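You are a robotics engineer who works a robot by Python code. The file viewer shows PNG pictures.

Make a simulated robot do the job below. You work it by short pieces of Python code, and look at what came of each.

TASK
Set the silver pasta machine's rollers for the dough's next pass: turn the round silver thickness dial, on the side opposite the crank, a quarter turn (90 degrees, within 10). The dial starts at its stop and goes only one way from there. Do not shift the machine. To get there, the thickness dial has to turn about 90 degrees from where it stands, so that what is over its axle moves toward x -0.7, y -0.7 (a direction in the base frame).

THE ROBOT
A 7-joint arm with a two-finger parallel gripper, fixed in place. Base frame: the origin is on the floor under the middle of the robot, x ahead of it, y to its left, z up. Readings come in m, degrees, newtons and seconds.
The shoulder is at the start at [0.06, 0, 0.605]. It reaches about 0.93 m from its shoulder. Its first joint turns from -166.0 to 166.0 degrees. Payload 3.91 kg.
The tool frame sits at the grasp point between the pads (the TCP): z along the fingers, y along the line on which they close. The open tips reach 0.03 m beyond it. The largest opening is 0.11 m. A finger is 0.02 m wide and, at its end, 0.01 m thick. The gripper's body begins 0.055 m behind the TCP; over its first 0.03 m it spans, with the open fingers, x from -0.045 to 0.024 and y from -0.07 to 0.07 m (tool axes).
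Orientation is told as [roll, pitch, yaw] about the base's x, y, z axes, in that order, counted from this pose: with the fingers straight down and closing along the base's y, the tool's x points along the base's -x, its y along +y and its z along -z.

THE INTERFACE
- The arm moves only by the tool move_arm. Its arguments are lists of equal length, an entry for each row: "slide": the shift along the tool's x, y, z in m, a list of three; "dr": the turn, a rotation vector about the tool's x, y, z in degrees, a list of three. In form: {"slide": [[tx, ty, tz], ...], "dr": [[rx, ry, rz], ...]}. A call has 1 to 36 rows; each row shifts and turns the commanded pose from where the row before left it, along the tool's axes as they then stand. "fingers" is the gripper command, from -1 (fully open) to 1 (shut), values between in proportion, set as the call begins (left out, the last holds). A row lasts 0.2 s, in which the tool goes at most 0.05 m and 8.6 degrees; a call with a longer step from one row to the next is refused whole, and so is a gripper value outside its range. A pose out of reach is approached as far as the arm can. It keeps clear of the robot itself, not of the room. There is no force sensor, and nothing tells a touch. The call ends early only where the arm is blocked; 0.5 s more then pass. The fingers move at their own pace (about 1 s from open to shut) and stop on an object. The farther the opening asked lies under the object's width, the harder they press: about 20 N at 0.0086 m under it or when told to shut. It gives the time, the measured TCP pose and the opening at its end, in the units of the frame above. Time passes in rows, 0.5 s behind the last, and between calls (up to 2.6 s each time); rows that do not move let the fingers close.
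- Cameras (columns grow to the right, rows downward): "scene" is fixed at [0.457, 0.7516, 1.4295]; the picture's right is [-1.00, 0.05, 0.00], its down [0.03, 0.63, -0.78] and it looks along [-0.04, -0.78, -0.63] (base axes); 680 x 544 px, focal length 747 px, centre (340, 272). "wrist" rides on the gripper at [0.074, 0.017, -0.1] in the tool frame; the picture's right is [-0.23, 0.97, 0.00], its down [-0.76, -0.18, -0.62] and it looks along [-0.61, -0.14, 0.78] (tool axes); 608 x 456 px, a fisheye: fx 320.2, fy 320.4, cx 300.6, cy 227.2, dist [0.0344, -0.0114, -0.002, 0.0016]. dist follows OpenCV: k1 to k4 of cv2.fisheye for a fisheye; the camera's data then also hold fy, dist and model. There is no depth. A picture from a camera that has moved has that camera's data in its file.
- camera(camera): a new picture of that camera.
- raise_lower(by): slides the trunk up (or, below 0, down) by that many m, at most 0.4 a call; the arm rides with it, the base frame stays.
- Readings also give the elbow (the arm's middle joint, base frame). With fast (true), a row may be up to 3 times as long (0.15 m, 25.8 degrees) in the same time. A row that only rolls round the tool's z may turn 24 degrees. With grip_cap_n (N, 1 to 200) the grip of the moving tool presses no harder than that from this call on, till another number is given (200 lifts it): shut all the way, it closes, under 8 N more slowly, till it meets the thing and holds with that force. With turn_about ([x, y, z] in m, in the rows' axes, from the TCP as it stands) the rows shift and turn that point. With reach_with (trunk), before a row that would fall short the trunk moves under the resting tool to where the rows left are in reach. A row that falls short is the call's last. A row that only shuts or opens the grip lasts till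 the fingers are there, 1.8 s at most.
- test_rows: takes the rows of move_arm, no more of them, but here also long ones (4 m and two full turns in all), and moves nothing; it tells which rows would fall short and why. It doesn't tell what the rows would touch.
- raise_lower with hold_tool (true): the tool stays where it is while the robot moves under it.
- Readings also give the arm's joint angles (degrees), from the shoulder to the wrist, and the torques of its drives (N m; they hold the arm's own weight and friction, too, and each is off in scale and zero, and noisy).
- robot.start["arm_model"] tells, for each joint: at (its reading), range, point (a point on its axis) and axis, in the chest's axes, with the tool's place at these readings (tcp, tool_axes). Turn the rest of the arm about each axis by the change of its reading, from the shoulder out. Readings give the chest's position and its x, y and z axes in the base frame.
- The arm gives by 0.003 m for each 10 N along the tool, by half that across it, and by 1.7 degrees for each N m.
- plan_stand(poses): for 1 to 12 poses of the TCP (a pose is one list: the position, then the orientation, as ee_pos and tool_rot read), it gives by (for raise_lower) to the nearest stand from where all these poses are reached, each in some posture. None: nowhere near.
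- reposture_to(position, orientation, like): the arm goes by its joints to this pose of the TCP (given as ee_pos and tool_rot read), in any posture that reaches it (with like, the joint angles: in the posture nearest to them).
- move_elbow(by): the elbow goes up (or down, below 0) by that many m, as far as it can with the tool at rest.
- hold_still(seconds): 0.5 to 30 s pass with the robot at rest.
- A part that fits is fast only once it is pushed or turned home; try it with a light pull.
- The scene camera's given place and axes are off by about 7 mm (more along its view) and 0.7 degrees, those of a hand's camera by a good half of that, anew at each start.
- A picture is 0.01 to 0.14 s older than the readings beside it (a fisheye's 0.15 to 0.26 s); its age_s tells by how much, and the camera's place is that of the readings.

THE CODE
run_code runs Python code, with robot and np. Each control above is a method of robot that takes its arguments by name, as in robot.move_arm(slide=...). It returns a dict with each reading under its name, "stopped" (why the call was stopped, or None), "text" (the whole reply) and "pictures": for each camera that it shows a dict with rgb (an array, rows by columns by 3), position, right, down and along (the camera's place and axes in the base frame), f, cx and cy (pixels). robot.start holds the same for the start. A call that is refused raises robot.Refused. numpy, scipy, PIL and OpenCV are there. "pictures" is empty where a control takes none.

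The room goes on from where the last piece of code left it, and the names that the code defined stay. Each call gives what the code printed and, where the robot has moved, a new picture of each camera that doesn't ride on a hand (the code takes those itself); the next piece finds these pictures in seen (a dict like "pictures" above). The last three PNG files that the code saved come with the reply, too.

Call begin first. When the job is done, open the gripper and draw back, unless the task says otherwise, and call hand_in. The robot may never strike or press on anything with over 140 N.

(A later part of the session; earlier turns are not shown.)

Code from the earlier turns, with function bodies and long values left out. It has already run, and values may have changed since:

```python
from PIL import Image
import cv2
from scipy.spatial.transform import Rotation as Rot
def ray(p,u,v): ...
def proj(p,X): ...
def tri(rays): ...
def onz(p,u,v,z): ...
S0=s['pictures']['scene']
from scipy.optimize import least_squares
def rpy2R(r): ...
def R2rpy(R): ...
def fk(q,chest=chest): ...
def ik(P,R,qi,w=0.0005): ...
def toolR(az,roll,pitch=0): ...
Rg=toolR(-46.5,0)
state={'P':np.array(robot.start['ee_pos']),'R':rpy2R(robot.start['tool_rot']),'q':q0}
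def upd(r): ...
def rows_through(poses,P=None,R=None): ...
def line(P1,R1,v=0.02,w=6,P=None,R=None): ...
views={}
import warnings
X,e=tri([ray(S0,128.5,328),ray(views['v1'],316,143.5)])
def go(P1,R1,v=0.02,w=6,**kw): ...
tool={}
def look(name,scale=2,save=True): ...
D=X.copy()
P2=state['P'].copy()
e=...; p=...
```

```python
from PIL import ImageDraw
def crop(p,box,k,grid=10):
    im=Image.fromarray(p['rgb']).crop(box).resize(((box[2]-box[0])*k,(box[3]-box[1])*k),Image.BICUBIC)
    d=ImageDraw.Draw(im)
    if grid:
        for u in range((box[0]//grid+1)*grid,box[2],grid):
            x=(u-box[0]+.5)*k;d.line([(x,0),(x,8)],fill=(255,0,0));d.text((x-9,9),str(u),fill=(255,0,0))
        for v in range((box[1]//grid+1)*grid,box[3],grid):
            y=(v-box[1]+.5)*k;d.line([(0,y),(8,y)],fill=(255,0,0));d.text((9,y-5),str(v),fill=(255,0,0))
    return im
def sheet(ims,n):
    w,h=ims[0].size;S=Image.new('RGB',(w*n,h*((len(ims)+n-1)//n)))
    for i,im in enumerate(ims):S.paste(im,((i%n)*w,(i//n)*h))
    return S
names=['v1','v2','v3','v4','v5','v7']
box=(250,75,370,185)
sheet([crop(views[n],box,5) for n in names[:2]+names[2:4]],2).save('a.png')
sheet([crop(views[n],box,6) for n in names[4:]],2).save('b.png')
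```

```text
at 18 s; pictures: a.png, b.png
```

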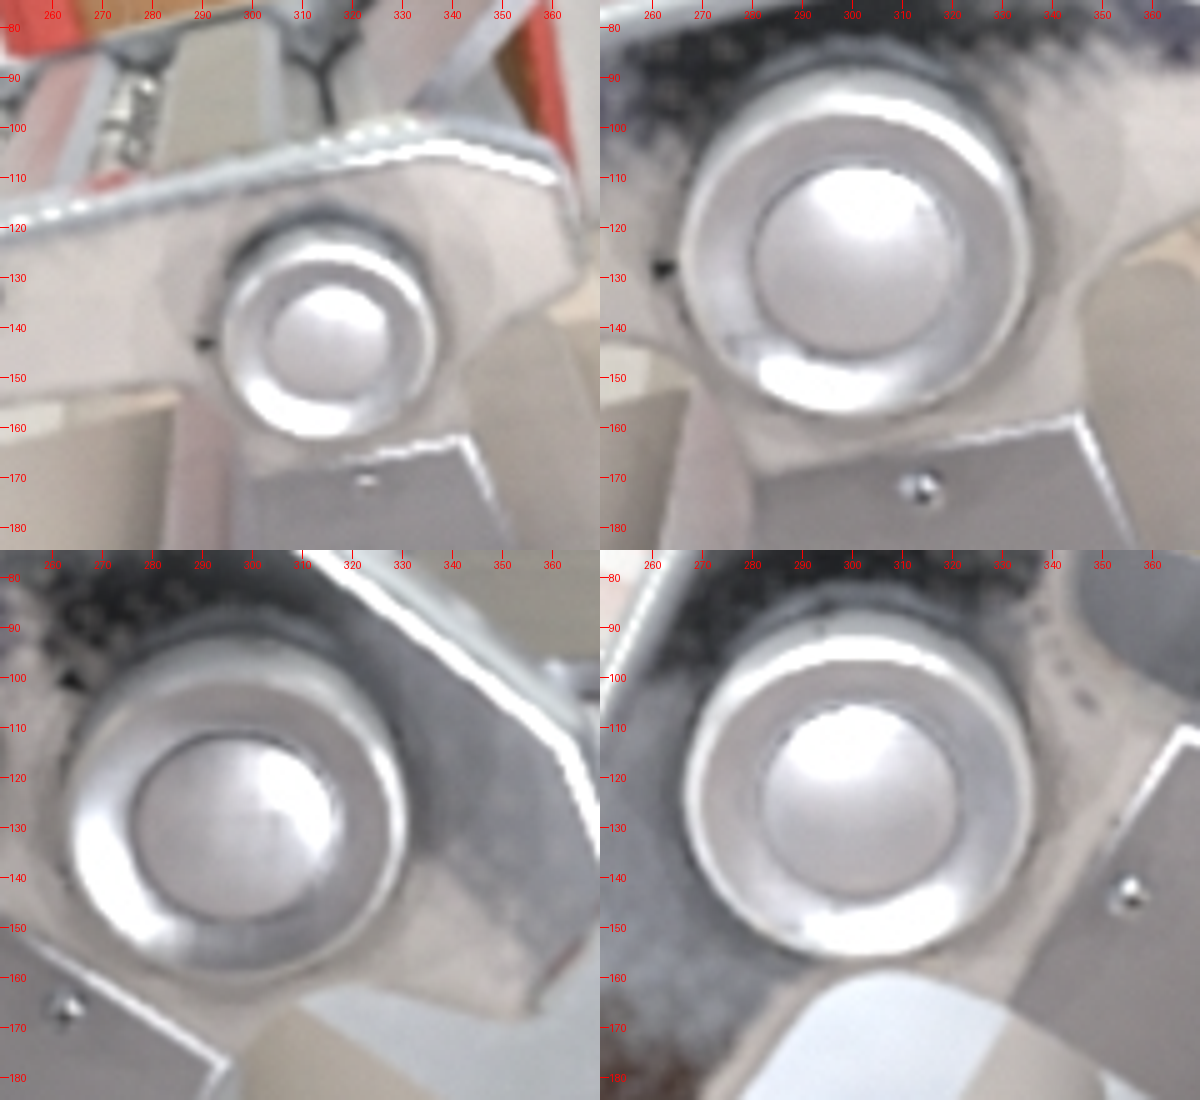

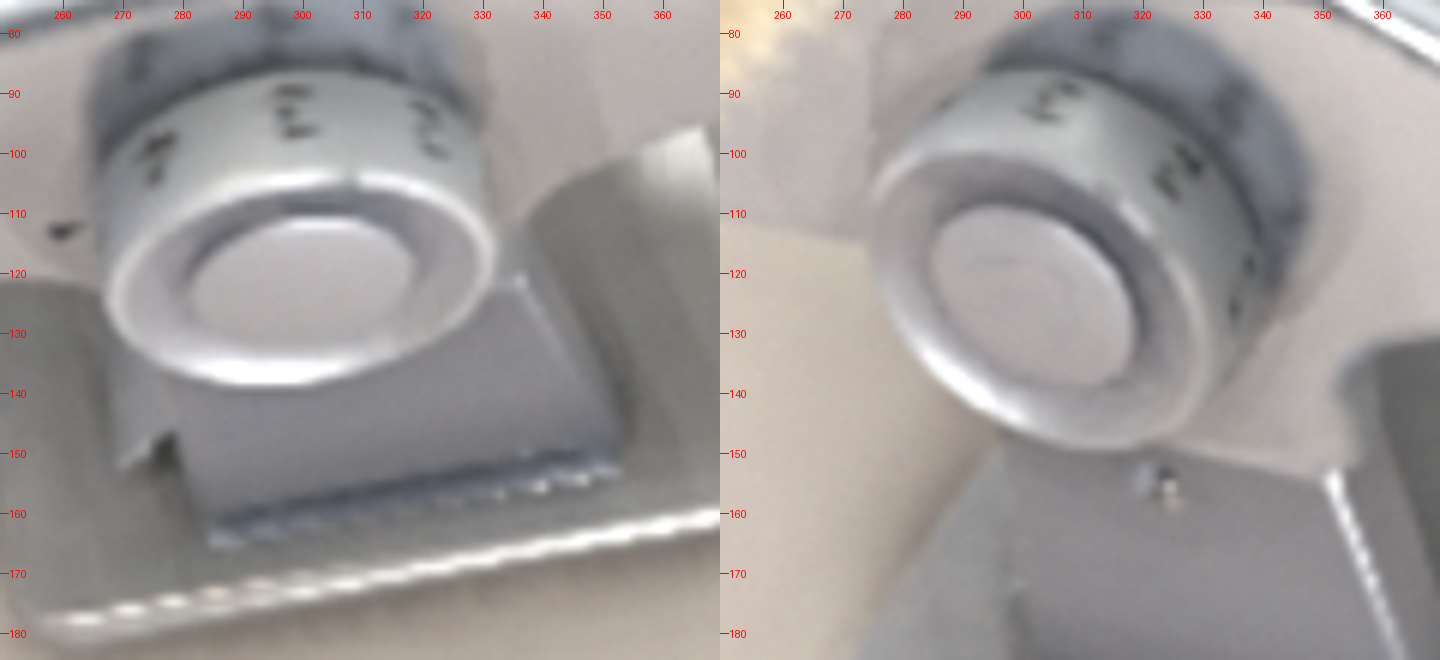

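```python
obs={'cap':{'v1':(315.5,142.9),'v2':(300.1,126.7),'v3':(296.5,129.7),'v4':(301.1,124.1),'v5':(299.7,120.5),'v7':(301.7,123.8)},
'B':{'v1':(322.9,171.1),'v2':(313.9,172.3),'v3':(262.7,166.5),'v4':(355.1,143.5),'v7':(322.5,155.3)},
'ptr':{'v1':(290.5,143.3),'v2':(262.1,128.3),'v3':(263.7,100.7),'v5':(260.2,113)},
'A':{'v1':(245.8,133.3),'v2':(191.3,115.8),'v3':(226.3,35.8),'v4':(233.3,186.3),'v5':(189.3,112.8),'v7':(224.8,82.3)},
'C':{'v1':(342.5,162.5),'v2':(345.1,158.1),'v3':(294.5,177.1),'v4':(366.5,111.5),'v5':(336.3,121.2),'v7':(351.7,153.7)}}
def corr(p,h):
    C=np.stack([p['right'],p['down'],p['along']],1)
    C2=C@Rot.from_rotvec(h[3:6]).as_matrix()
    q=dict(p);q['position']=np.array(p['position'])+C@h[:3];q['right'],q['down'],q['along']=C2.T
    return q
keys=list(obs)
X0=np.array([tri([ray(views[n],*uv) for n,uv in obs[k].items()])[0] for k in keys]);print(X0)
def res(x):
    h=x[:6];X=x[6:].reshape(-1,3);out=[]
    cv={n:corr(views[n],h) for n in names}
    for k,Xi in zip(keys,X):
        for n,uv in obs[k].items(): out+=list((proj(cv[n],Xi)[0]-uv)/0.7)
    return np.r_[out,h[:3]/0.003,h[3:]/np.radians(0.35)]
x0=np.r_[np.zeros(6),X0.ravel()];print(np.std(res(x0)))
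sol=least_squares(res,x0,x_scale=0.001);h=sol.x[:6];X=dict(zip(keys,sol.x[6:].reshape(-1,3)))
print(h[:3]*1000,np.degrees(h[3:]),np.std(sol.fun));print(X)
print(np.sqrt(np.diag(np.linalg.inv(sol.jac.T@sol.jac)))*1000)
print(sol.fun.round(1))
for k in keys: print(k,Rg.T@(X[k]-X['cap'])*1000)
```

```text
[[0.6697 0.108  0.8416]
 [0.6803 0.0965 0.7985]
 [0.6995 0.1163 0.8406]
 [0.7298 0.1471 0.8637]
 [0.6634 0.0787 0.8042]]
2.817245825777744
[ 2.3285  5.2835 -1.3322] [-0.0387  0.1453 -0.1606] 0.6371850227835381
{'cap': array([0.6651, 0.1099, 0.8385]), 'B': array([0.6751, 0.0985, 0.7958]), 'ptr': array([0.6938, 0.1186, 0.8382]), 'A': array([0.7254, 0.149 , 0.8603]), 'C': array([0.6586, 0.0805, 0.8014])}
[0.6636 1.0599 2.3023 2.526  2.8085 5.0994 0.4674 0.438  0.3348 0.76   0.6799 0.7331 0.7922 0.5944 0.5073 0.94   0.6039 0.5088 0.5209 0.6822 0.6659]
[-0.2  0.1  1.4 -0.4  0.   0.3 -0.3  1.9  0.1 -0.1  0.1 -1.  -0.4 -0.3  0.9  0.2 -0.  -0.2 -0.3  0.7  0.2 -0.1  0.3 -0.1  0.3  0.  -0.1 -0.1 -0.3  0.1  0.8
  1.   1.  -0.8 -1.   0.4 -0.3 -0.  -0.  -0.3 -1.2 -0.6  0.2 -0.7  1.2  0.5 -0.8 -0.2 -0.6 -0.6 -0.8 -0.2 -0.3  0.6  0.8  1.8 -0.4 -0.1  0.4 -0.5]
cap [0. 0. 0.]
B [-42.7283   0.514   15.1423]
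ptr [ -0.2581 -26.8389  13.3844]
A [ 21.834  -70.6602  13.1283]
C [-37.0748  24.9009  16.8412]
at 18 s; pictures: none, as the robot has not moved
```

```python
cv={n:corr(views[n],h) for n in names}
# base front edge highlight (2x coords)
edge={'v2':[(545,484),(780,447)],'v5':[(530,356),(735,321)],'v7':[(570,387),(770,444)],'v1':[(585,435),(740,410)],'v3':[(400,405),(555,497)]}
def snap(p,a,b,n=25,wid=3):
    g=cv2.GaussianBlur(p['rgb'].astype(np.float32).mean(2),(0,0),0.8)
    from scipy.ndimage import map_coordinates
    a=np.array(a)/2-.25;b=np.array(b)/2-.25;t=(b-a)/np.linalg.norm(b-a);nn=np.array([-t[1],t[0]]);out=[]
    ss=np.linspace(-wid,wid,61)
    for f in np.linspace(0,1,n):
        c=a+(b-a)*f;pts=c+ss[:,None]*nn
        val=map_coordinates(g,[pts[:,1],pts[:,0]],order=3);out.append(pts[val.argmax()])
    return np.array(out)
for n,(a,b) in edge.items():
    pts=snap(views[n],a,b)
    Q=np.array([onz(cv[n],u,v,0.743) for u,v in pts]);c=Q.mean(0);d=np.linalg.svd(Q-c)[2][0]
    print(n,np.degrees(np.arctan(d[1]/d[0]))-90,(Rg.T@(c-X['cap'])*1000).round(1))
for z in (0.735,):
    a,b=onz(S0,103,406,0.743),onz(S0,178,357.5,0.743);print('scene',np.degrees(np.arctan((a-b)[1]/(a-b)[0]))-90)
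def overlay(p,box,k,curves):
    im=crop(p,box,k);d=ImageDraw.Draw(im)
    for c,col in curves:
        for u,v in proj(p,c):
            x,y=(u-box[0]+.5)*k,(v-box[1]+.5)*k;d.ellipse([x-1.5,y-1.5,x+1.5,y+1.5],fill=col)
    return im
def circ(c,R,r,dz,n=36):
    a=np.linspace(0,2*np.pi,n,endpoint=False);return c+(np.stack([r*np.cos(a),r*np.sin(a),dz+0*a],1))@R.T
curves=[(circ(X['cap'],Rg,0.0215,0.001),(255,0,0)),(circ(X['cap'],Rg,0.0215,0.014),(0,200,0)),(circ(X['cap'],Rg,0.0125,0),(0,0,255))]
sheet([overlay(cv[n],(255,75,355,170),6,curves) for n in ('v2','v3','v5','v7')],2).save('a.png')
P,R=tool['v2']
tips=np.array([[x,y,z] for x in(-.01,.01) for y in (-.055,.055) for z in np.arange(-0.03,0.031,0.005)])@R.T+P
im=overlay(cv['v2'],(90,110,540,300),3,[(tips,(255,0,0))]);im2=overlay(views['v2'],(90,110,540,300),3,[(tips,(0,255,0))])
sheet([im,im2],1).save('b.png')
```

```text
v2 -48.67884913985271 [-95.5   3.1   7.7]
v5 -47.813767178713945 [-95.5  -0.6   4. ]
v7 -47.639880489853795 [-95.5   6.1   6.3]
v1 -47.90595964612981 [-95.5   0.6   6.8]
v3 -46.3065471552839 [-95.5  12.5   6.7]
scene -46.11723085991943
at 18 s; pictures: a.png, b.png
```

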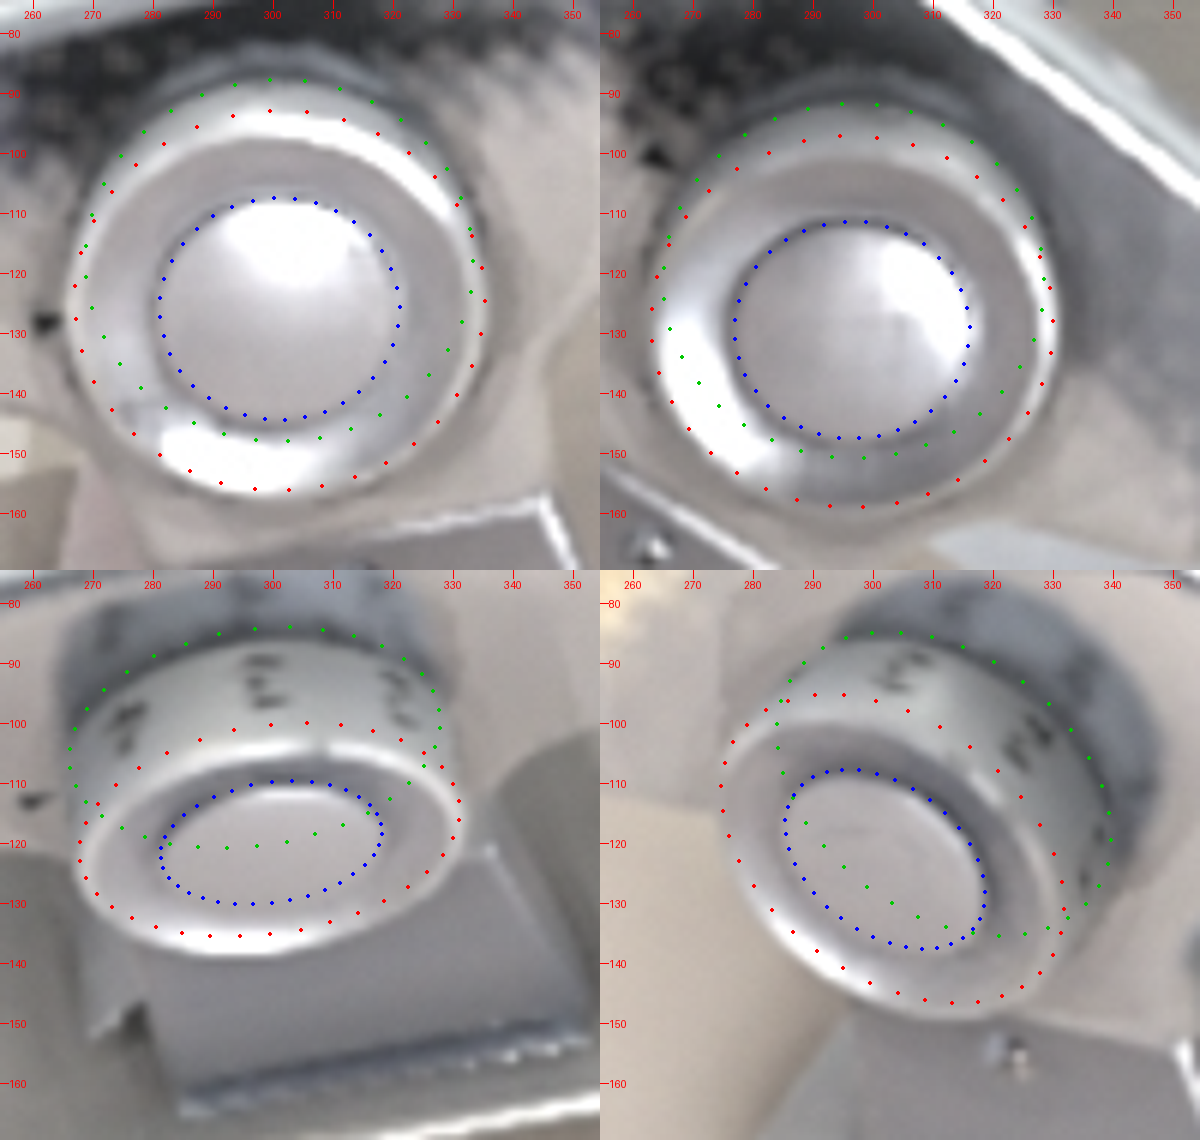

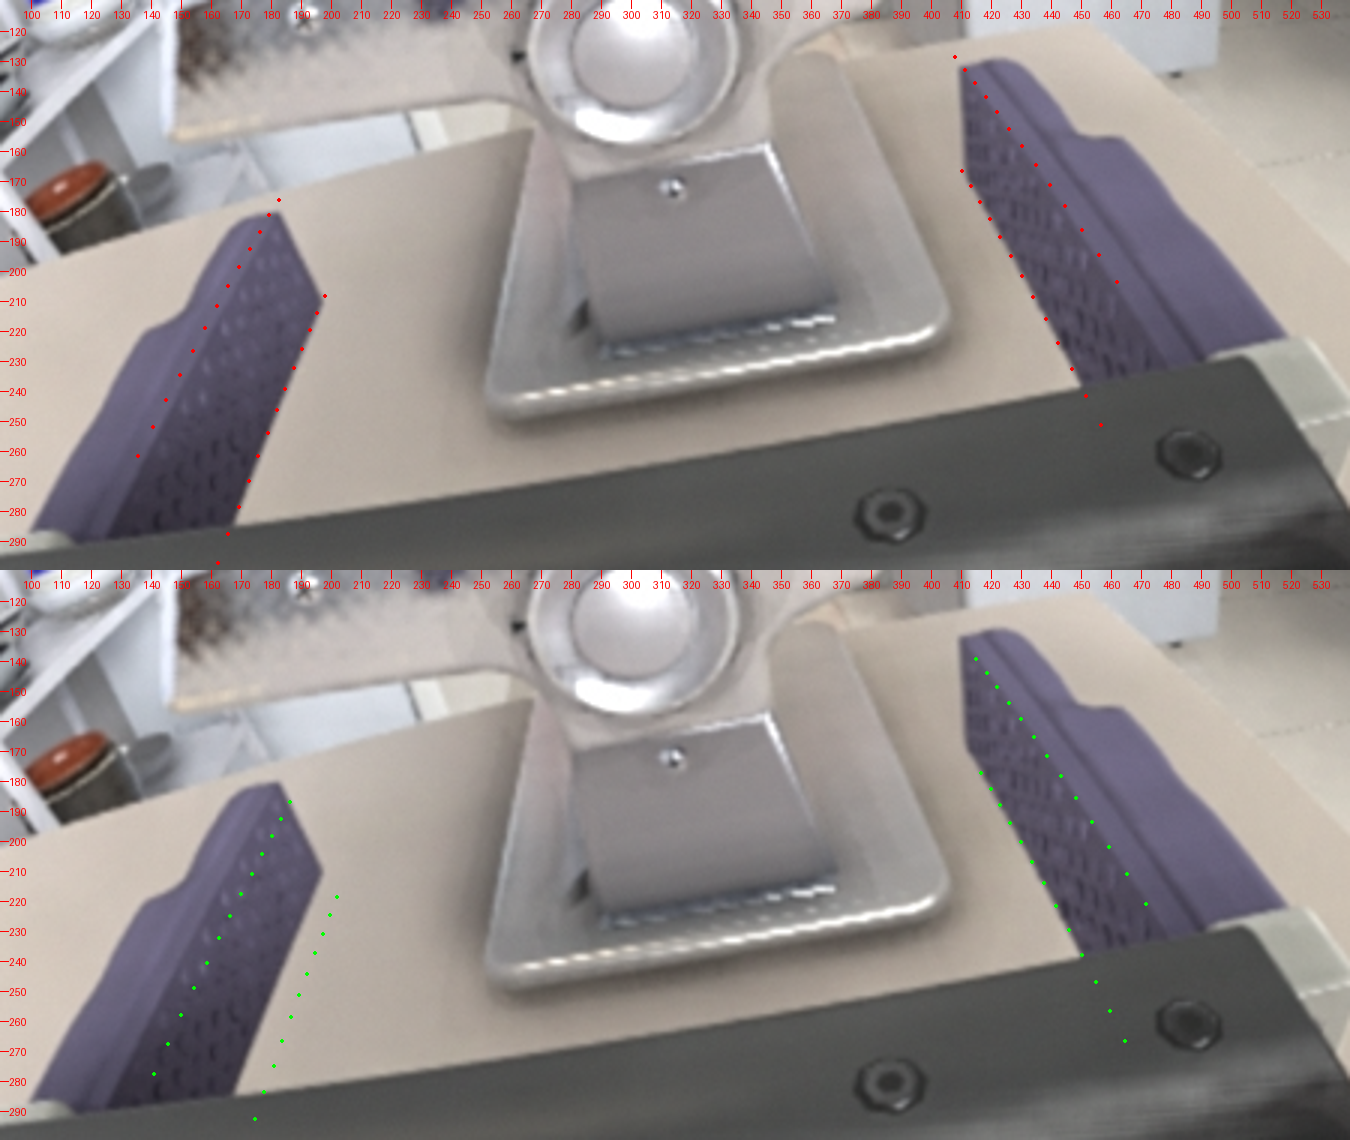

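```python
AZ=-47.5;C=X['cap'].copy();Rz0=toolR(AZ,0);zt=Rz0[:,2]
def fw(w): return float(1-2*w/0.11)
Rs=toolR(AZ,-45)
go(C-0.09*zt,Rs,fingers=fw(0.06))
go(C-0.048*zt,Rs,v=0.008)
p=look('g1');cv['g1']=corr(p,h)
print(tool['g1'][0],Rs.T@(tool['g1'][0]-C)*1000)
def model(c): return [(circ(c,Rz0,0.0215,-0.0015),(255,0,0)),(circ(c,Rz0,0.0215,0.0135),(0,200,0)),(circ(c,Rz0,0.0125,0),(0,0,255))]
overlay(cv['g1'],(200,90,400,250),6,model(C)).save('a.png')
```

```text
t 20.6 pos [0.6031 0.1759 0.8389] err(tool,mm) [-0.5  1.1 -0.6] rot err [-0.23  0.07 -0.1 ] w 0.0597 q [-54.2, 24.5, -20.9, 88.5, -84.9, 80.1, -113.1] tau [0.18, -18.76, -2.42, -9.0, -1.35, 0.55, -0.12]
t 22.3 pos [0.6329 0.1442 0.8376] err(tool,mm) [-1.  -0.3  0.9] rot err [-0.06  0.14  0.  ] w 0.0597 q [-50.0, 25.5, -22.1, 87.4, -86.0, 75.0, -113.0] tau [0.29, -19.16, -2.23, -9.07, -1.26, 0.44, -0.16]
[0.6332 0.1442 0.8378] [ -0.7289  -0.2723 -46.8598]
at 23 s; pictures: scene, g1.png, a.png
```

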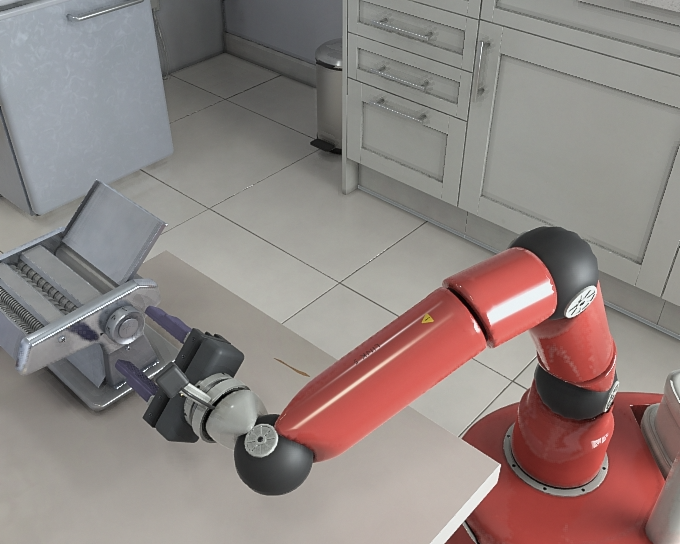

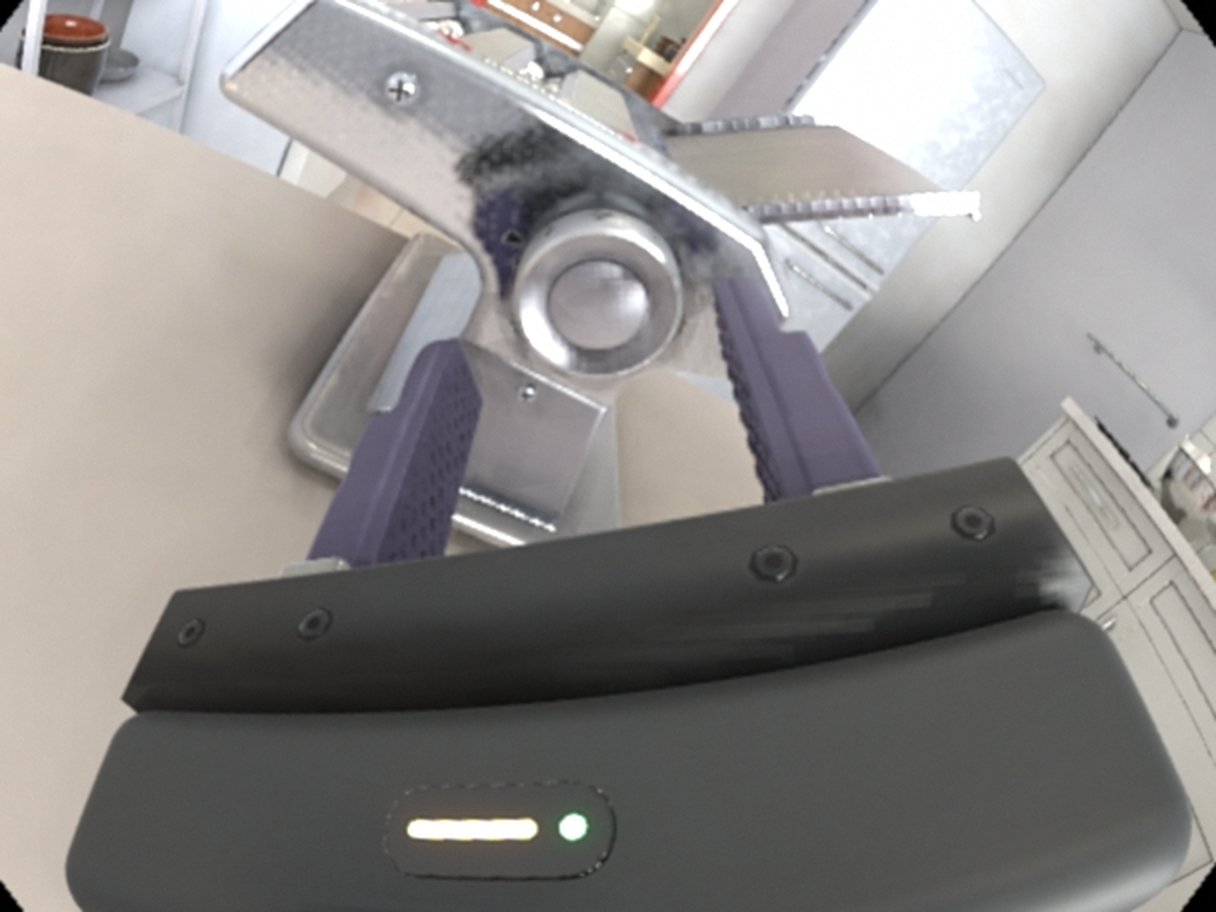

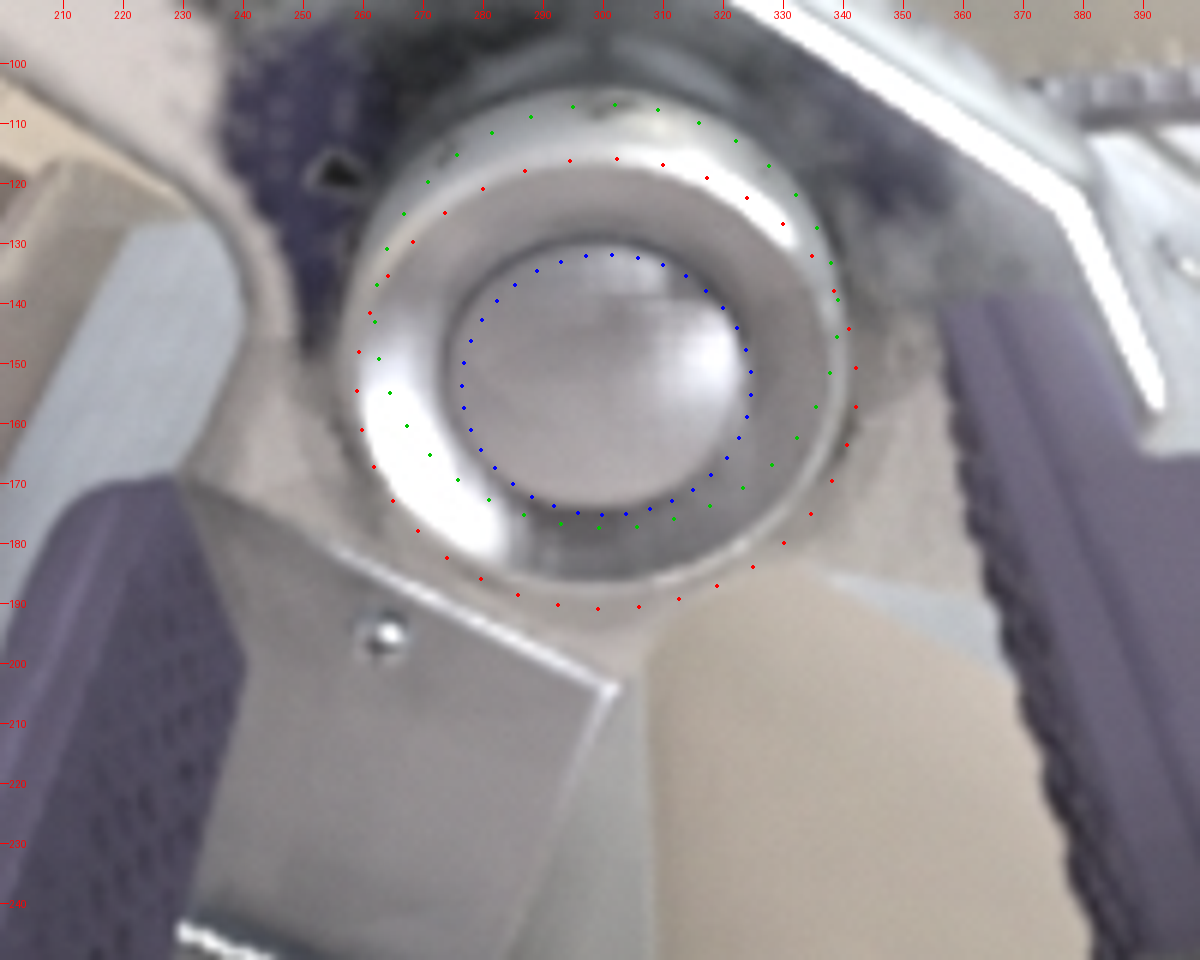

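```python
ims=[]
for nm,ro in (('g2',0),('g3',45),('g4',-45)):
    go(C-0.048*zt,toolR(AZ,ro),w=5)
    p=look(nm,save=False);cv[nm]=corr(p,h);print(Rz0.T@(tool[nm][0]-C)*1000)
    ims.append(overlay(cv[nm],(240,95,380,215),5,model(C)))
sheet(ims,2).save('a.png')
sheet([crop(views[n],(130,20,430,240),2,20) for n in ('g1','g2','g3','g4')],2).save('b.png')
for n in ('g1','g2','g3','g4'):print(n,{k:proj(cv[n],X[k])[0].round(1) for k in X})
```

```text
t 25.4 pos [0.6321 0.1456 0.8378] err(tool,mm) [-0.7  0.2 -0.6] rot err [-0.1 -0.1 -0. ] w 0.0597 q [-50.4, 25.5, -22.5, 87.2, -85.5, 74.9, -68.4] tau [0.42, -18.85, -2.1, -8.55, -1.22, 0.38, -0.11]
[ -0.708    0.1143 -48.5675]
t 28.3 pos [0.632  0.1461 0.838 ] err(tool,mm) [-0.4  0.3 -1.1] rot err [-0.23 -0.07 -0.1 ] w 0.0597 q [-50.8, 25.5, -23.0, 87.2, -85.4, 74.7, -23.5] tau [0.51, -18.89, -2.14, -9.13, -1.13, 0.37, -0.23]
[ -0.508   -0.0085 -48.9976]
t 33.1 pos [0.632  0.1451 0.8375] err(tool,mm) [-1.1 -0.3 -0.3] rot err [ 0.   0.  -0.4] w 0.0597 q [-49.5, 25.3, -21.2, 87.5, -86.2, 75.3, -113.5] tau [0.56, -18.48, -1.69, -8.49, -1.25, 0.46, -0.14]
[ -1.108    0.5996 -48.334 ]
g1 {'cap': array([300.6, 154.4]), 'B': array([264.4, 197.3]), 'ptr': array([257.5, 121. ]), 'A': array([202.4,  46.6]), 'C': array([302.4, 206. ])}
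g2 {'cap': array([296.8, 152.2]), 'B': array([312.9, 202. ]), 'ptr': array([250.5, 153. ]), 'A': array([167.4, 138.7]), 'C': array([349.4, 185.6])}
g3 {'cap': array([295.9, 151.6]), 'B': array([357. , 175.7]), 'ptr': array([272.4, 177.9]), 'A': array([209.9, 213.8]), 'C': array([374.2, 138.5])}
g4 {'cap': array([297.4, 150.3]), 'B': array([261.4, 193.6]), 'ptr': array([254.4, 116.8]), 'A': array([199.4,  42.1]), 'C': array([299.5, 202.5])}
at 34 s; pictures: scene, a.png, b.png
```

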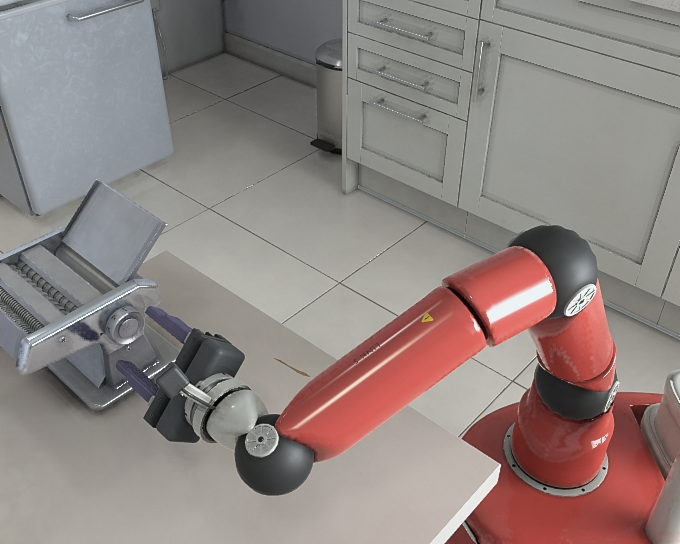

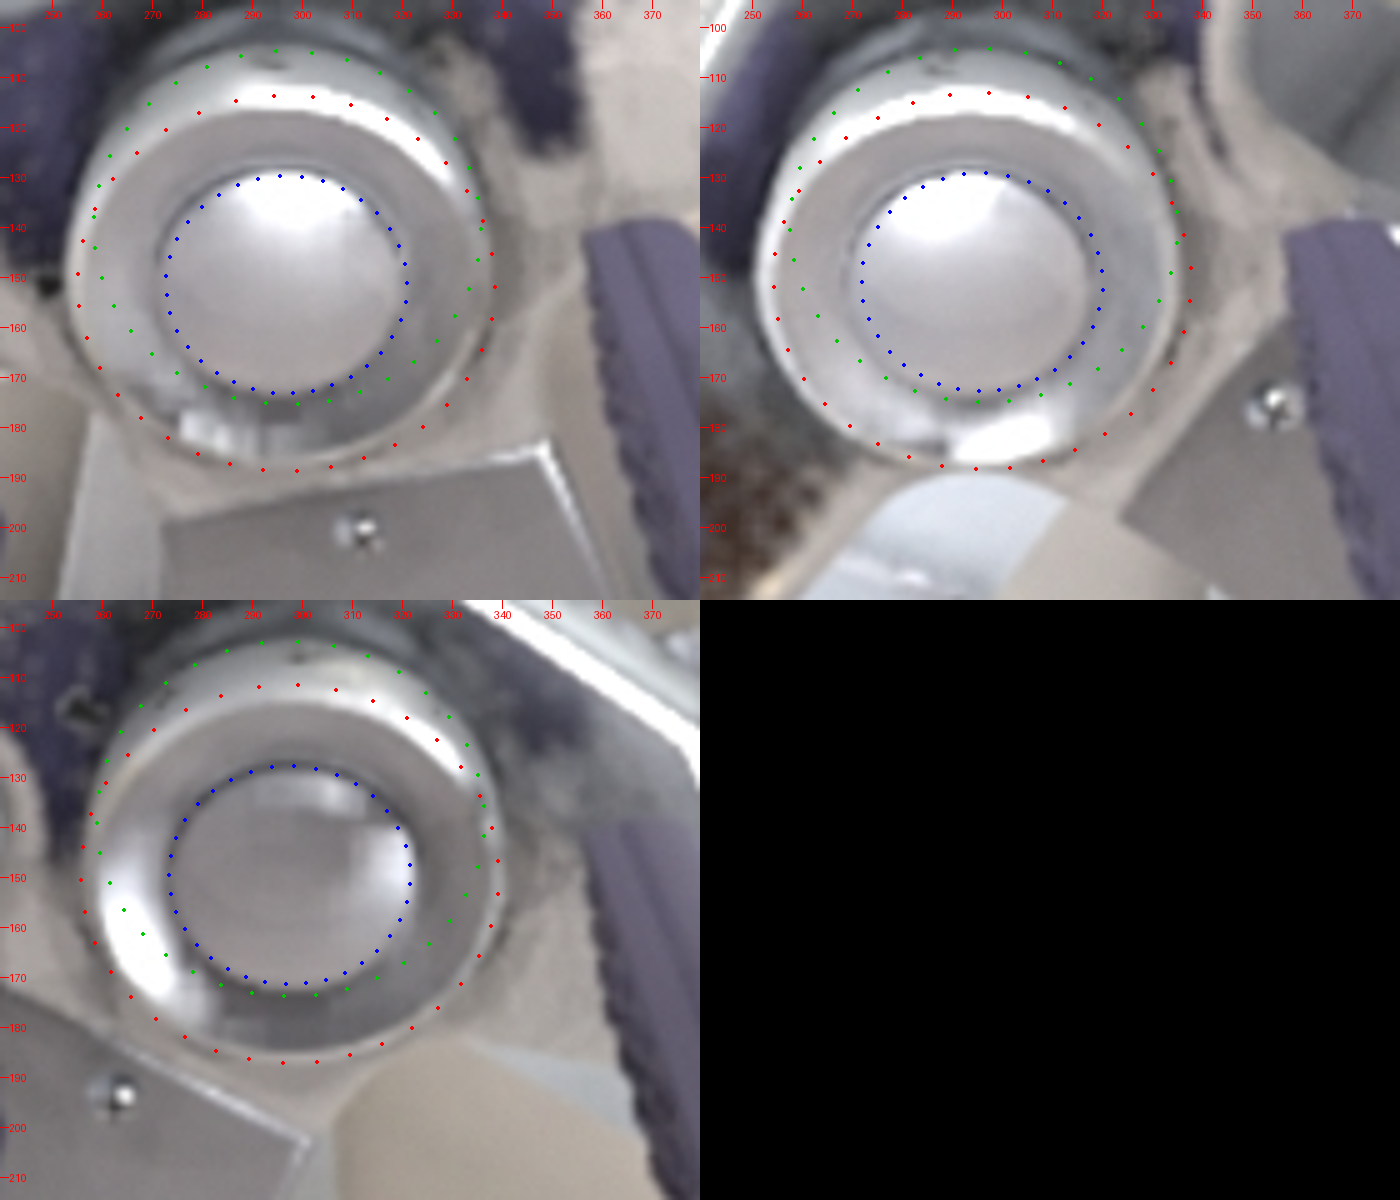

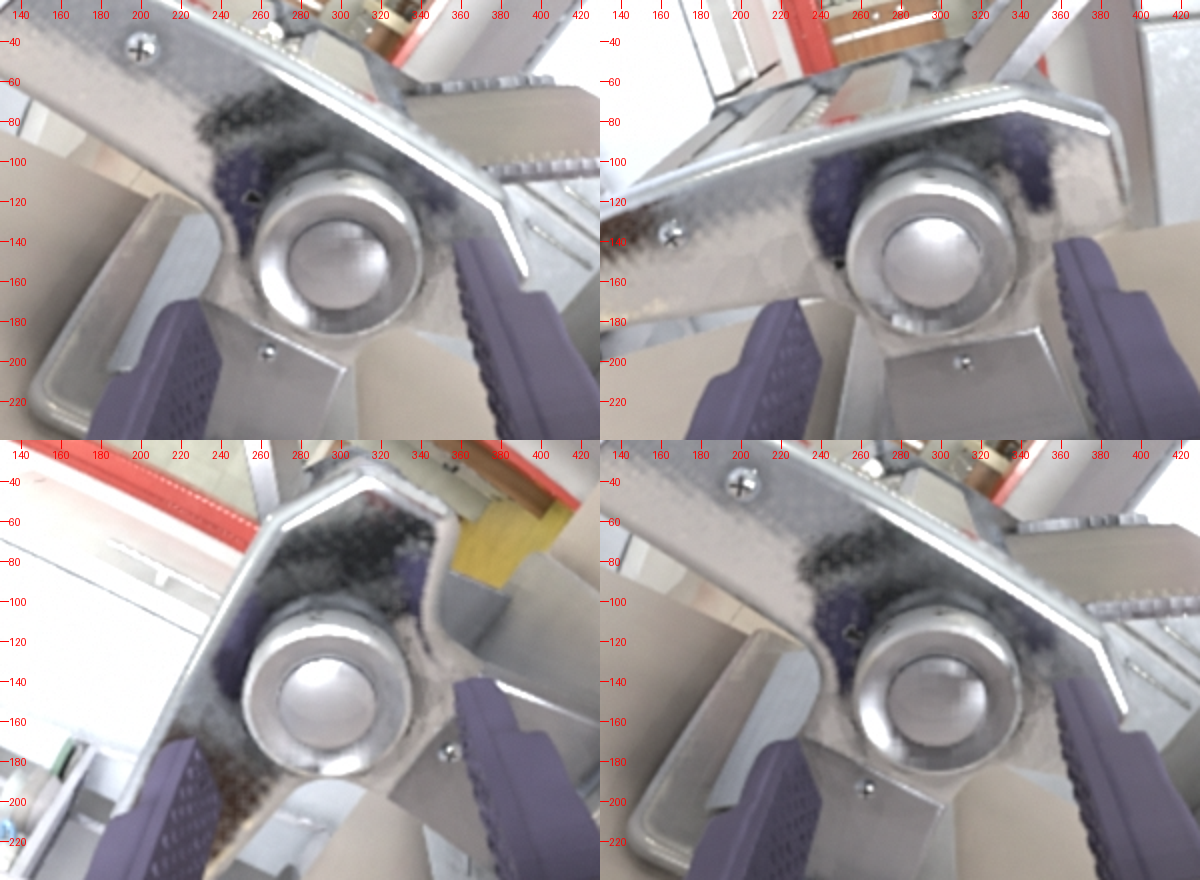

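```python
new={'g1':dict(cap=(298.6,151.5),B=(262.8,195.3),ptr=(256,118.5),A=(200.3,43.5),C=(301,204.3)),
'g2':dict(cap=(295.2,150.8),B=(311.2,200.7),ptr=(249,151.6),A=(165.5,137.3),C=(348,184.5)),
'g3':dict(cap=(293,150.8),B=(353.8,175.7)),
'g4':dict(cap=(297.8,149.6),B=(262,193.7),ptr=(255.7,116.3),A=(200,42),C=(300.5,202.5))}
for n,dd in new.items():
    for k,uv in dd.items():obs[k][n]=uv
names=['v1','v2','v3','v4','v5','v7','g1','g2','g3','g4']
def res2(x):
    h=x[:6];Xs=x[6:21].reshape(-1,3);dv=x[21:].reshape(-1,6);out=[]
    c={n:corr(views[n],h+dv[i]) for i,n in enumerate(names)}
    for k,Xi in zip(keys,Xs):
        for n,uv in obs[k].items(): out+=list((proj(c[n],Xi)[0]-uv)/0.5)
    return np.r_[out,h[:3]/0.003,h[3:]/np.radians(0.35),dv[:,:3].ravel()/0.0004,dv[:,3:].ravel()/np.radians(0.1)]
s2=least_squares(res2,np.r_[sol.x,np.zeros(6*len(names))],x_scale=0.001)
h=s2.x[:6];X=dict(zip(keys,s2.x[6:21].reshape(-1,3)))
print(h[:3]*1000,np.degrees(h[3:]),np.std(s2.fun),Rz0.T@(X['cap']-C)*1000)
C=X['cap'].copy();print(C)
for k in keys: print(k,Rz0.T@(X[k]-C)*1000)
go(C-0.03*zt,Rs,v=0.005)
go(C-0.021*zt,Rs,v=0.002)
p=look('g5');cv['g5']=corr(p,h);print(Rs.T@(tool['g5'][0]-C)*1000)
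overlay(cv['g5'],(200,100,400,260),6,model(C)).save('a.png')
sc=robot.camera(camera='scene')['pictures']['scene'];crop(sc,(60,270,200,400),7).save('b.png')
```

```text
[ 3.465   6.1639 -1.2403] [ 0.2047 -0.1233 -0.2324] 0.5562376399277922 [ 0.3843 -0.2187  0.1191]
[0.6653 0.1099 0.8389]
cap [0. 0. 0.]
B [-42.3969   0.1297  14.6891]
ptr [ -0.1616 -26.9458  12.9381]
A [ 22.0203 -71.0057  11.7164]
C [-36.9383  24.539   17.1162]
t 34.9 pos [0.646  0.1324 0.8382] err(tool,mm) [ 0.2 -1.1  0.4] rot err [-0.04 -0.14 -0.3 ] w 0.0597 q [-47.7, 25.9, -21.7, 86.4, -86.5, 73.3, -113.8] tau [0.31, -18.73, -2.32, -9.48, -1.31, 0.43, -0.13]
t 36.2 pos [0.6519 0.1248 0.8373] err(tool,mm) [-1.  -1.2  1. ] rot err [-0.04 -0.14 -0.3 ] w 0.0597 q [-46.9, 26.1, -21.9, 86.1, -86.6, 72.3, -113.7] tau [0.46, -18.56, -2.44, -8.88, -1.3, 0.41, -0.11]
[ -0.9842  -1.2677 -20.2572]
at 37 s; pictures: scene, g5.png, a.png, b.png
```

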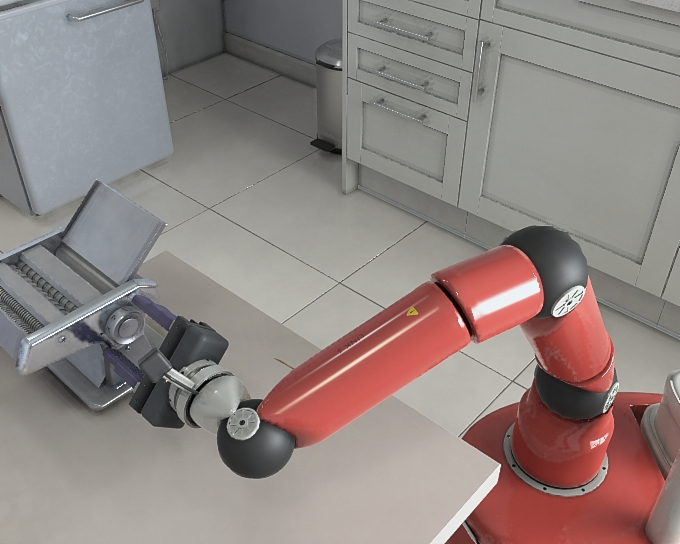

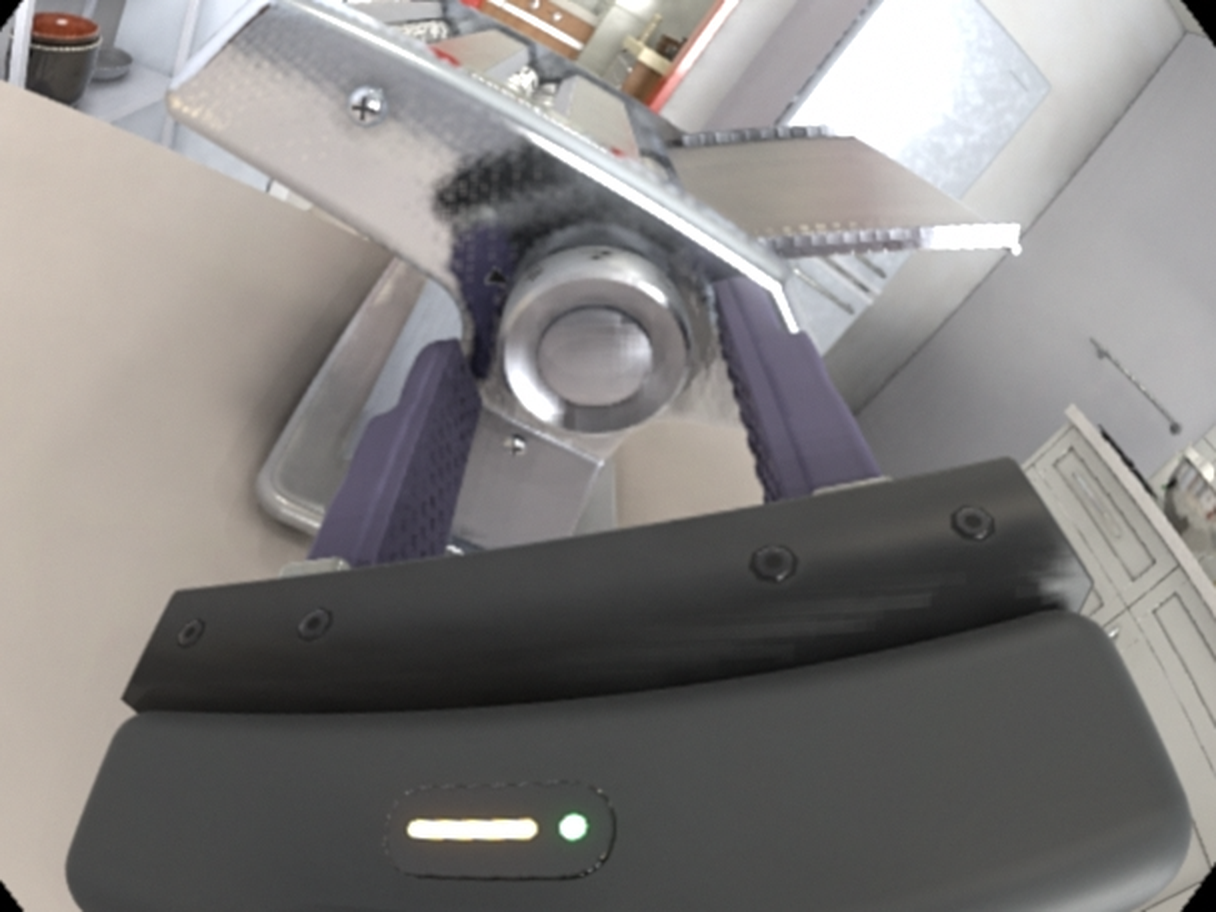

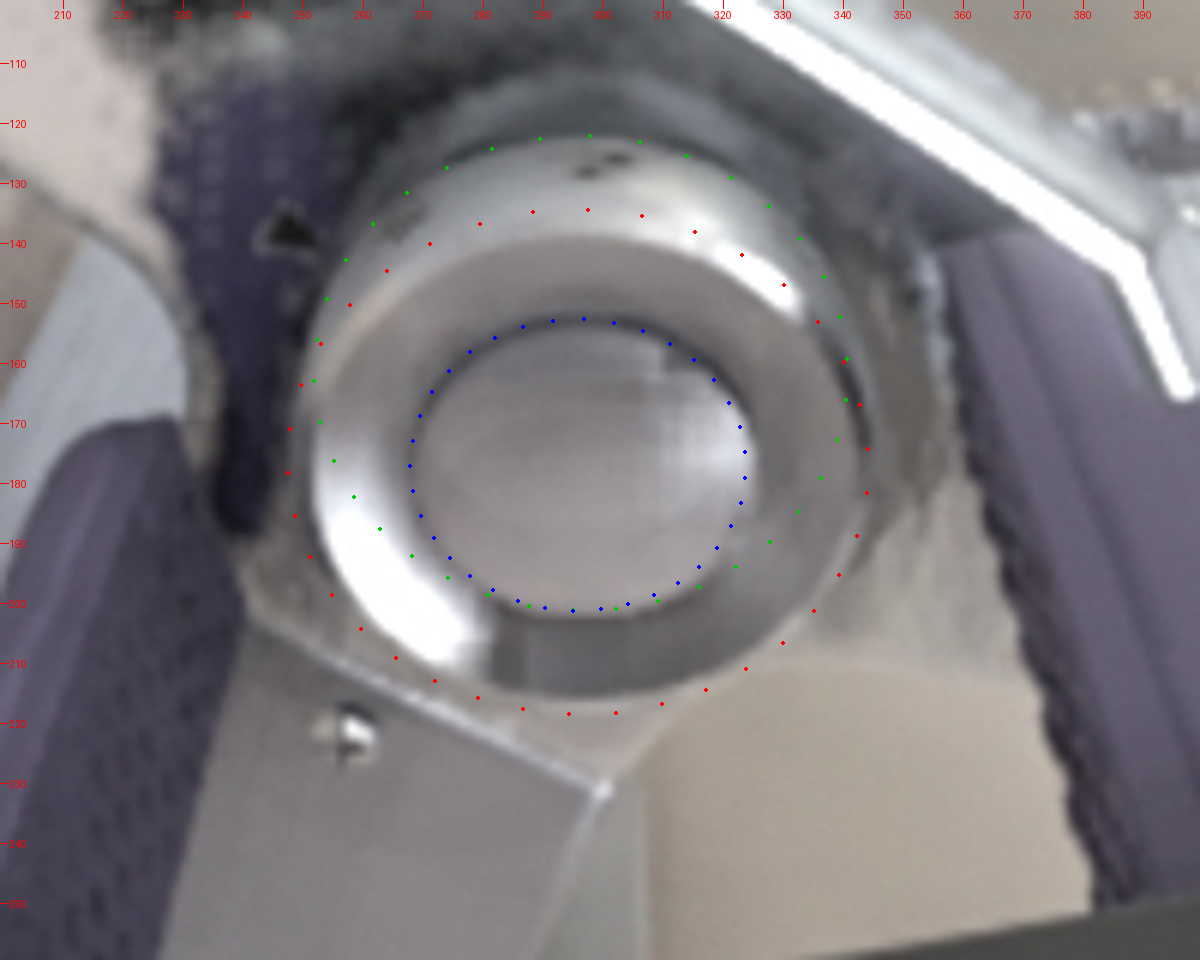

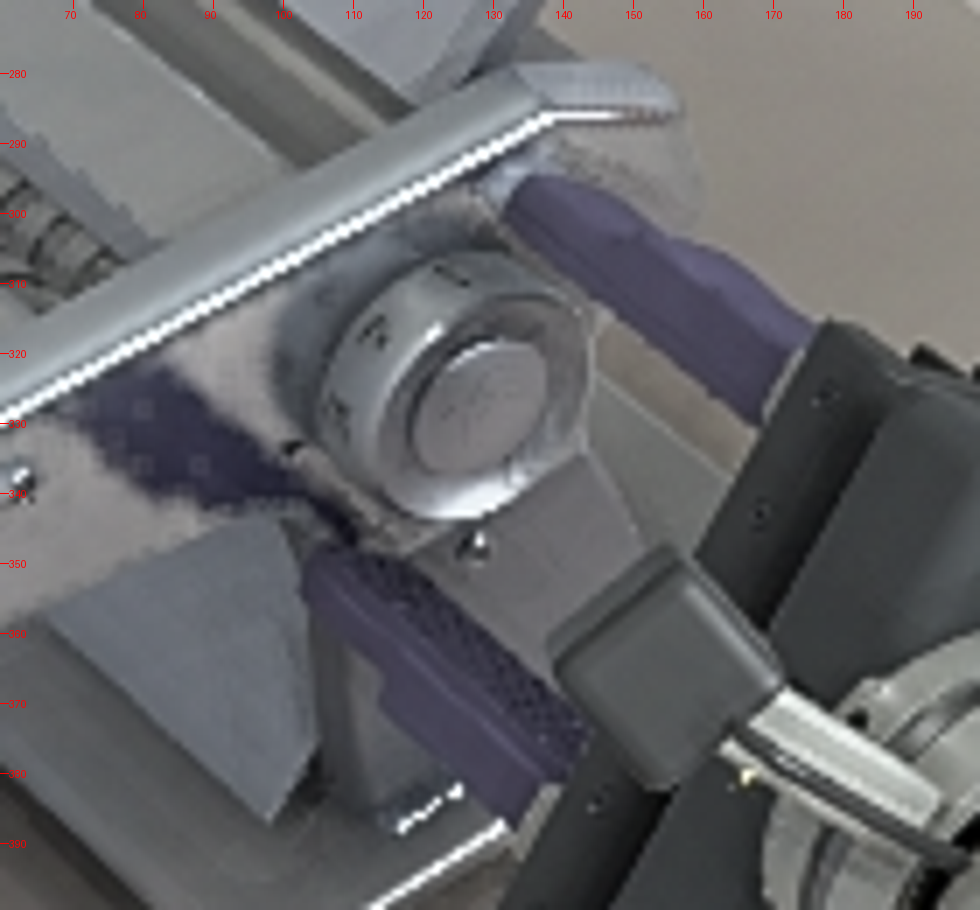

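```python
go(state['P']+Rs@np.array([0.0007,0.0012,0.0015]),Rs,v=0.001,fingers=fw(0.049))
p=look('g6',save=False);cv['g6']=corr(p,h);print(Rs.T@(tool['g6'][0]-C)*1000)
P,R=tool['g6']
tips=np.array([[x,y,z] for x in(-.01,.01) for y in (-.0245,.0245) for z in np.arange(-0.0225,0.028,0.005)])@R.T+P
overlay(cv['g6'],(200,100,400,260),6,model(C)+[(tips,(255,255,0))]).save('a.png')
o,d=ray(cv['g6'],297,180);print(R.T@(o+d*((C-o)@zt)/(d@zt)-P)*1000)
```

```text
t 38.1 pos [0.6518 0.1243 0.84  ] err(tool,mm) [-0.1 -0.2 -0.2] rot err [-0.04 -0.14 -0.3 ] w 0.0488 q [-46.8, 26.0, -22.0, 86.1, -86.7, 72.2, -113.9] tau [0.02, -18.58, -2.47, -8.96, -1.22, 0.49, -0.1]
[  0.6861   0.8804 -19.8885]
[-0.7796  0.2473 19.8912]
at 39 s; pictures: scene, a.png
```

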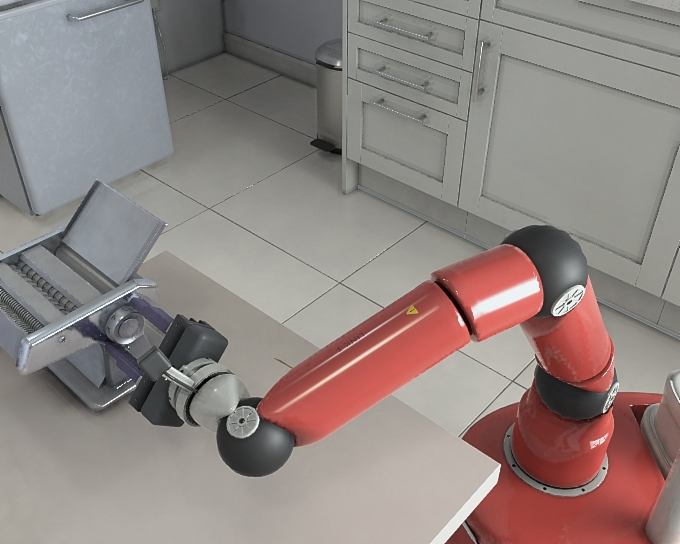

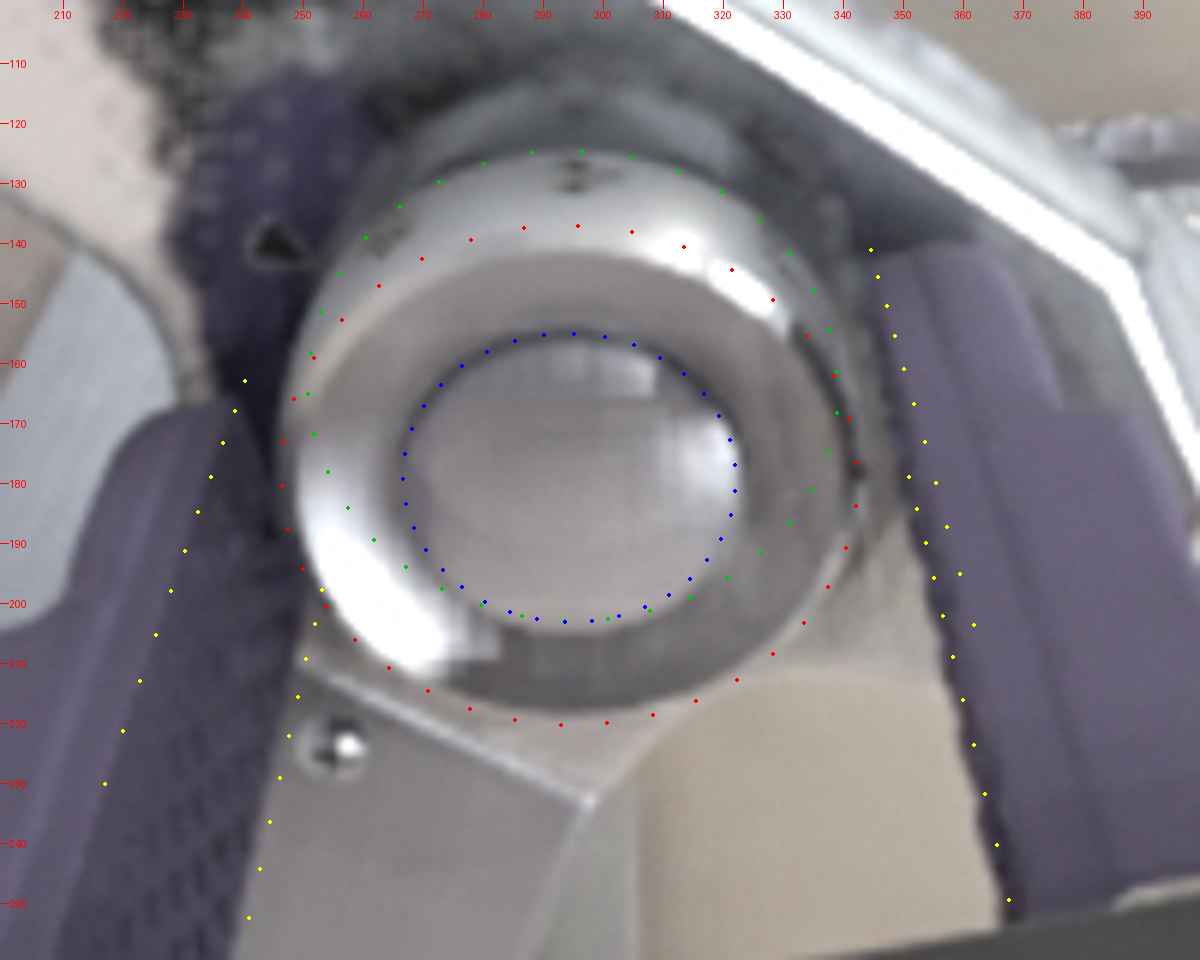

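```python
go(state['P']+Rs@np.array([-0.0003,-0.0002,0.0015]),Rs,v=0.001)
def stay(n,**kw):
    r=robot.move_arm(slide=[[0,0,0]]*n,dr=[[0,0,0]]*n,**kw);upd(r)
    print('t',r['time_s'],Rz0.T@(state['Pm']-C)*1000,'w',r['gripper_width'],r['joint angles'],r['joint torques'],r['stopped']);return r
stay(6,fingers=fw(0.041))
stay(6,fingers=fw(0.030))
p=look('g7',save=False);cv['g7']=corr(p,h);print(Rs.T@(tool['g7'][0]-C)*1000)
overlay(cv['g7'],(200,100,400,260),6,model(C)).save('a.png')
sc=robot.camera(camera='scene')['pictures']['scene'];crop(sc,(60,270,200,400),7).save('b.png')
```

```text
t 39.1 pos [0.6522 0.125  0.8408] err(tool,mm) [ 1.3 -0.  -2. ] rot err [-0.14 -0.14 -0.3 ] w 0.0488 q [-46.7, 26.1, -22.0, 85.9, -86.7, 72.1, -114.0] tau [0.5, -18.53, -2.56, -9.34, -1.15, 0.43, -0.2]
t 40.7 [  2.1076  -0.0776 -19.8271] w 0.0446 [-46.7, 26.1, -22.0, 85.9, -86.7, 72.1, -114.1] [-0.12, -18.08, -1.86, -8.59, -1.03, 0.15, -0.16] None
t 42.3 [  2.1076  -0.1452 -19.9009] w 0.0446 [-46.7, 26.2, -22.0, 85.9, -86.6, 72.1, -113.9] [0.24, -17.95, -2.02, -9.13, -1.26, -0.16, -0.17] None
[  1.593    1.3877 -19.9009]
at 43 s; pictures: scene, a.png, b.png
```

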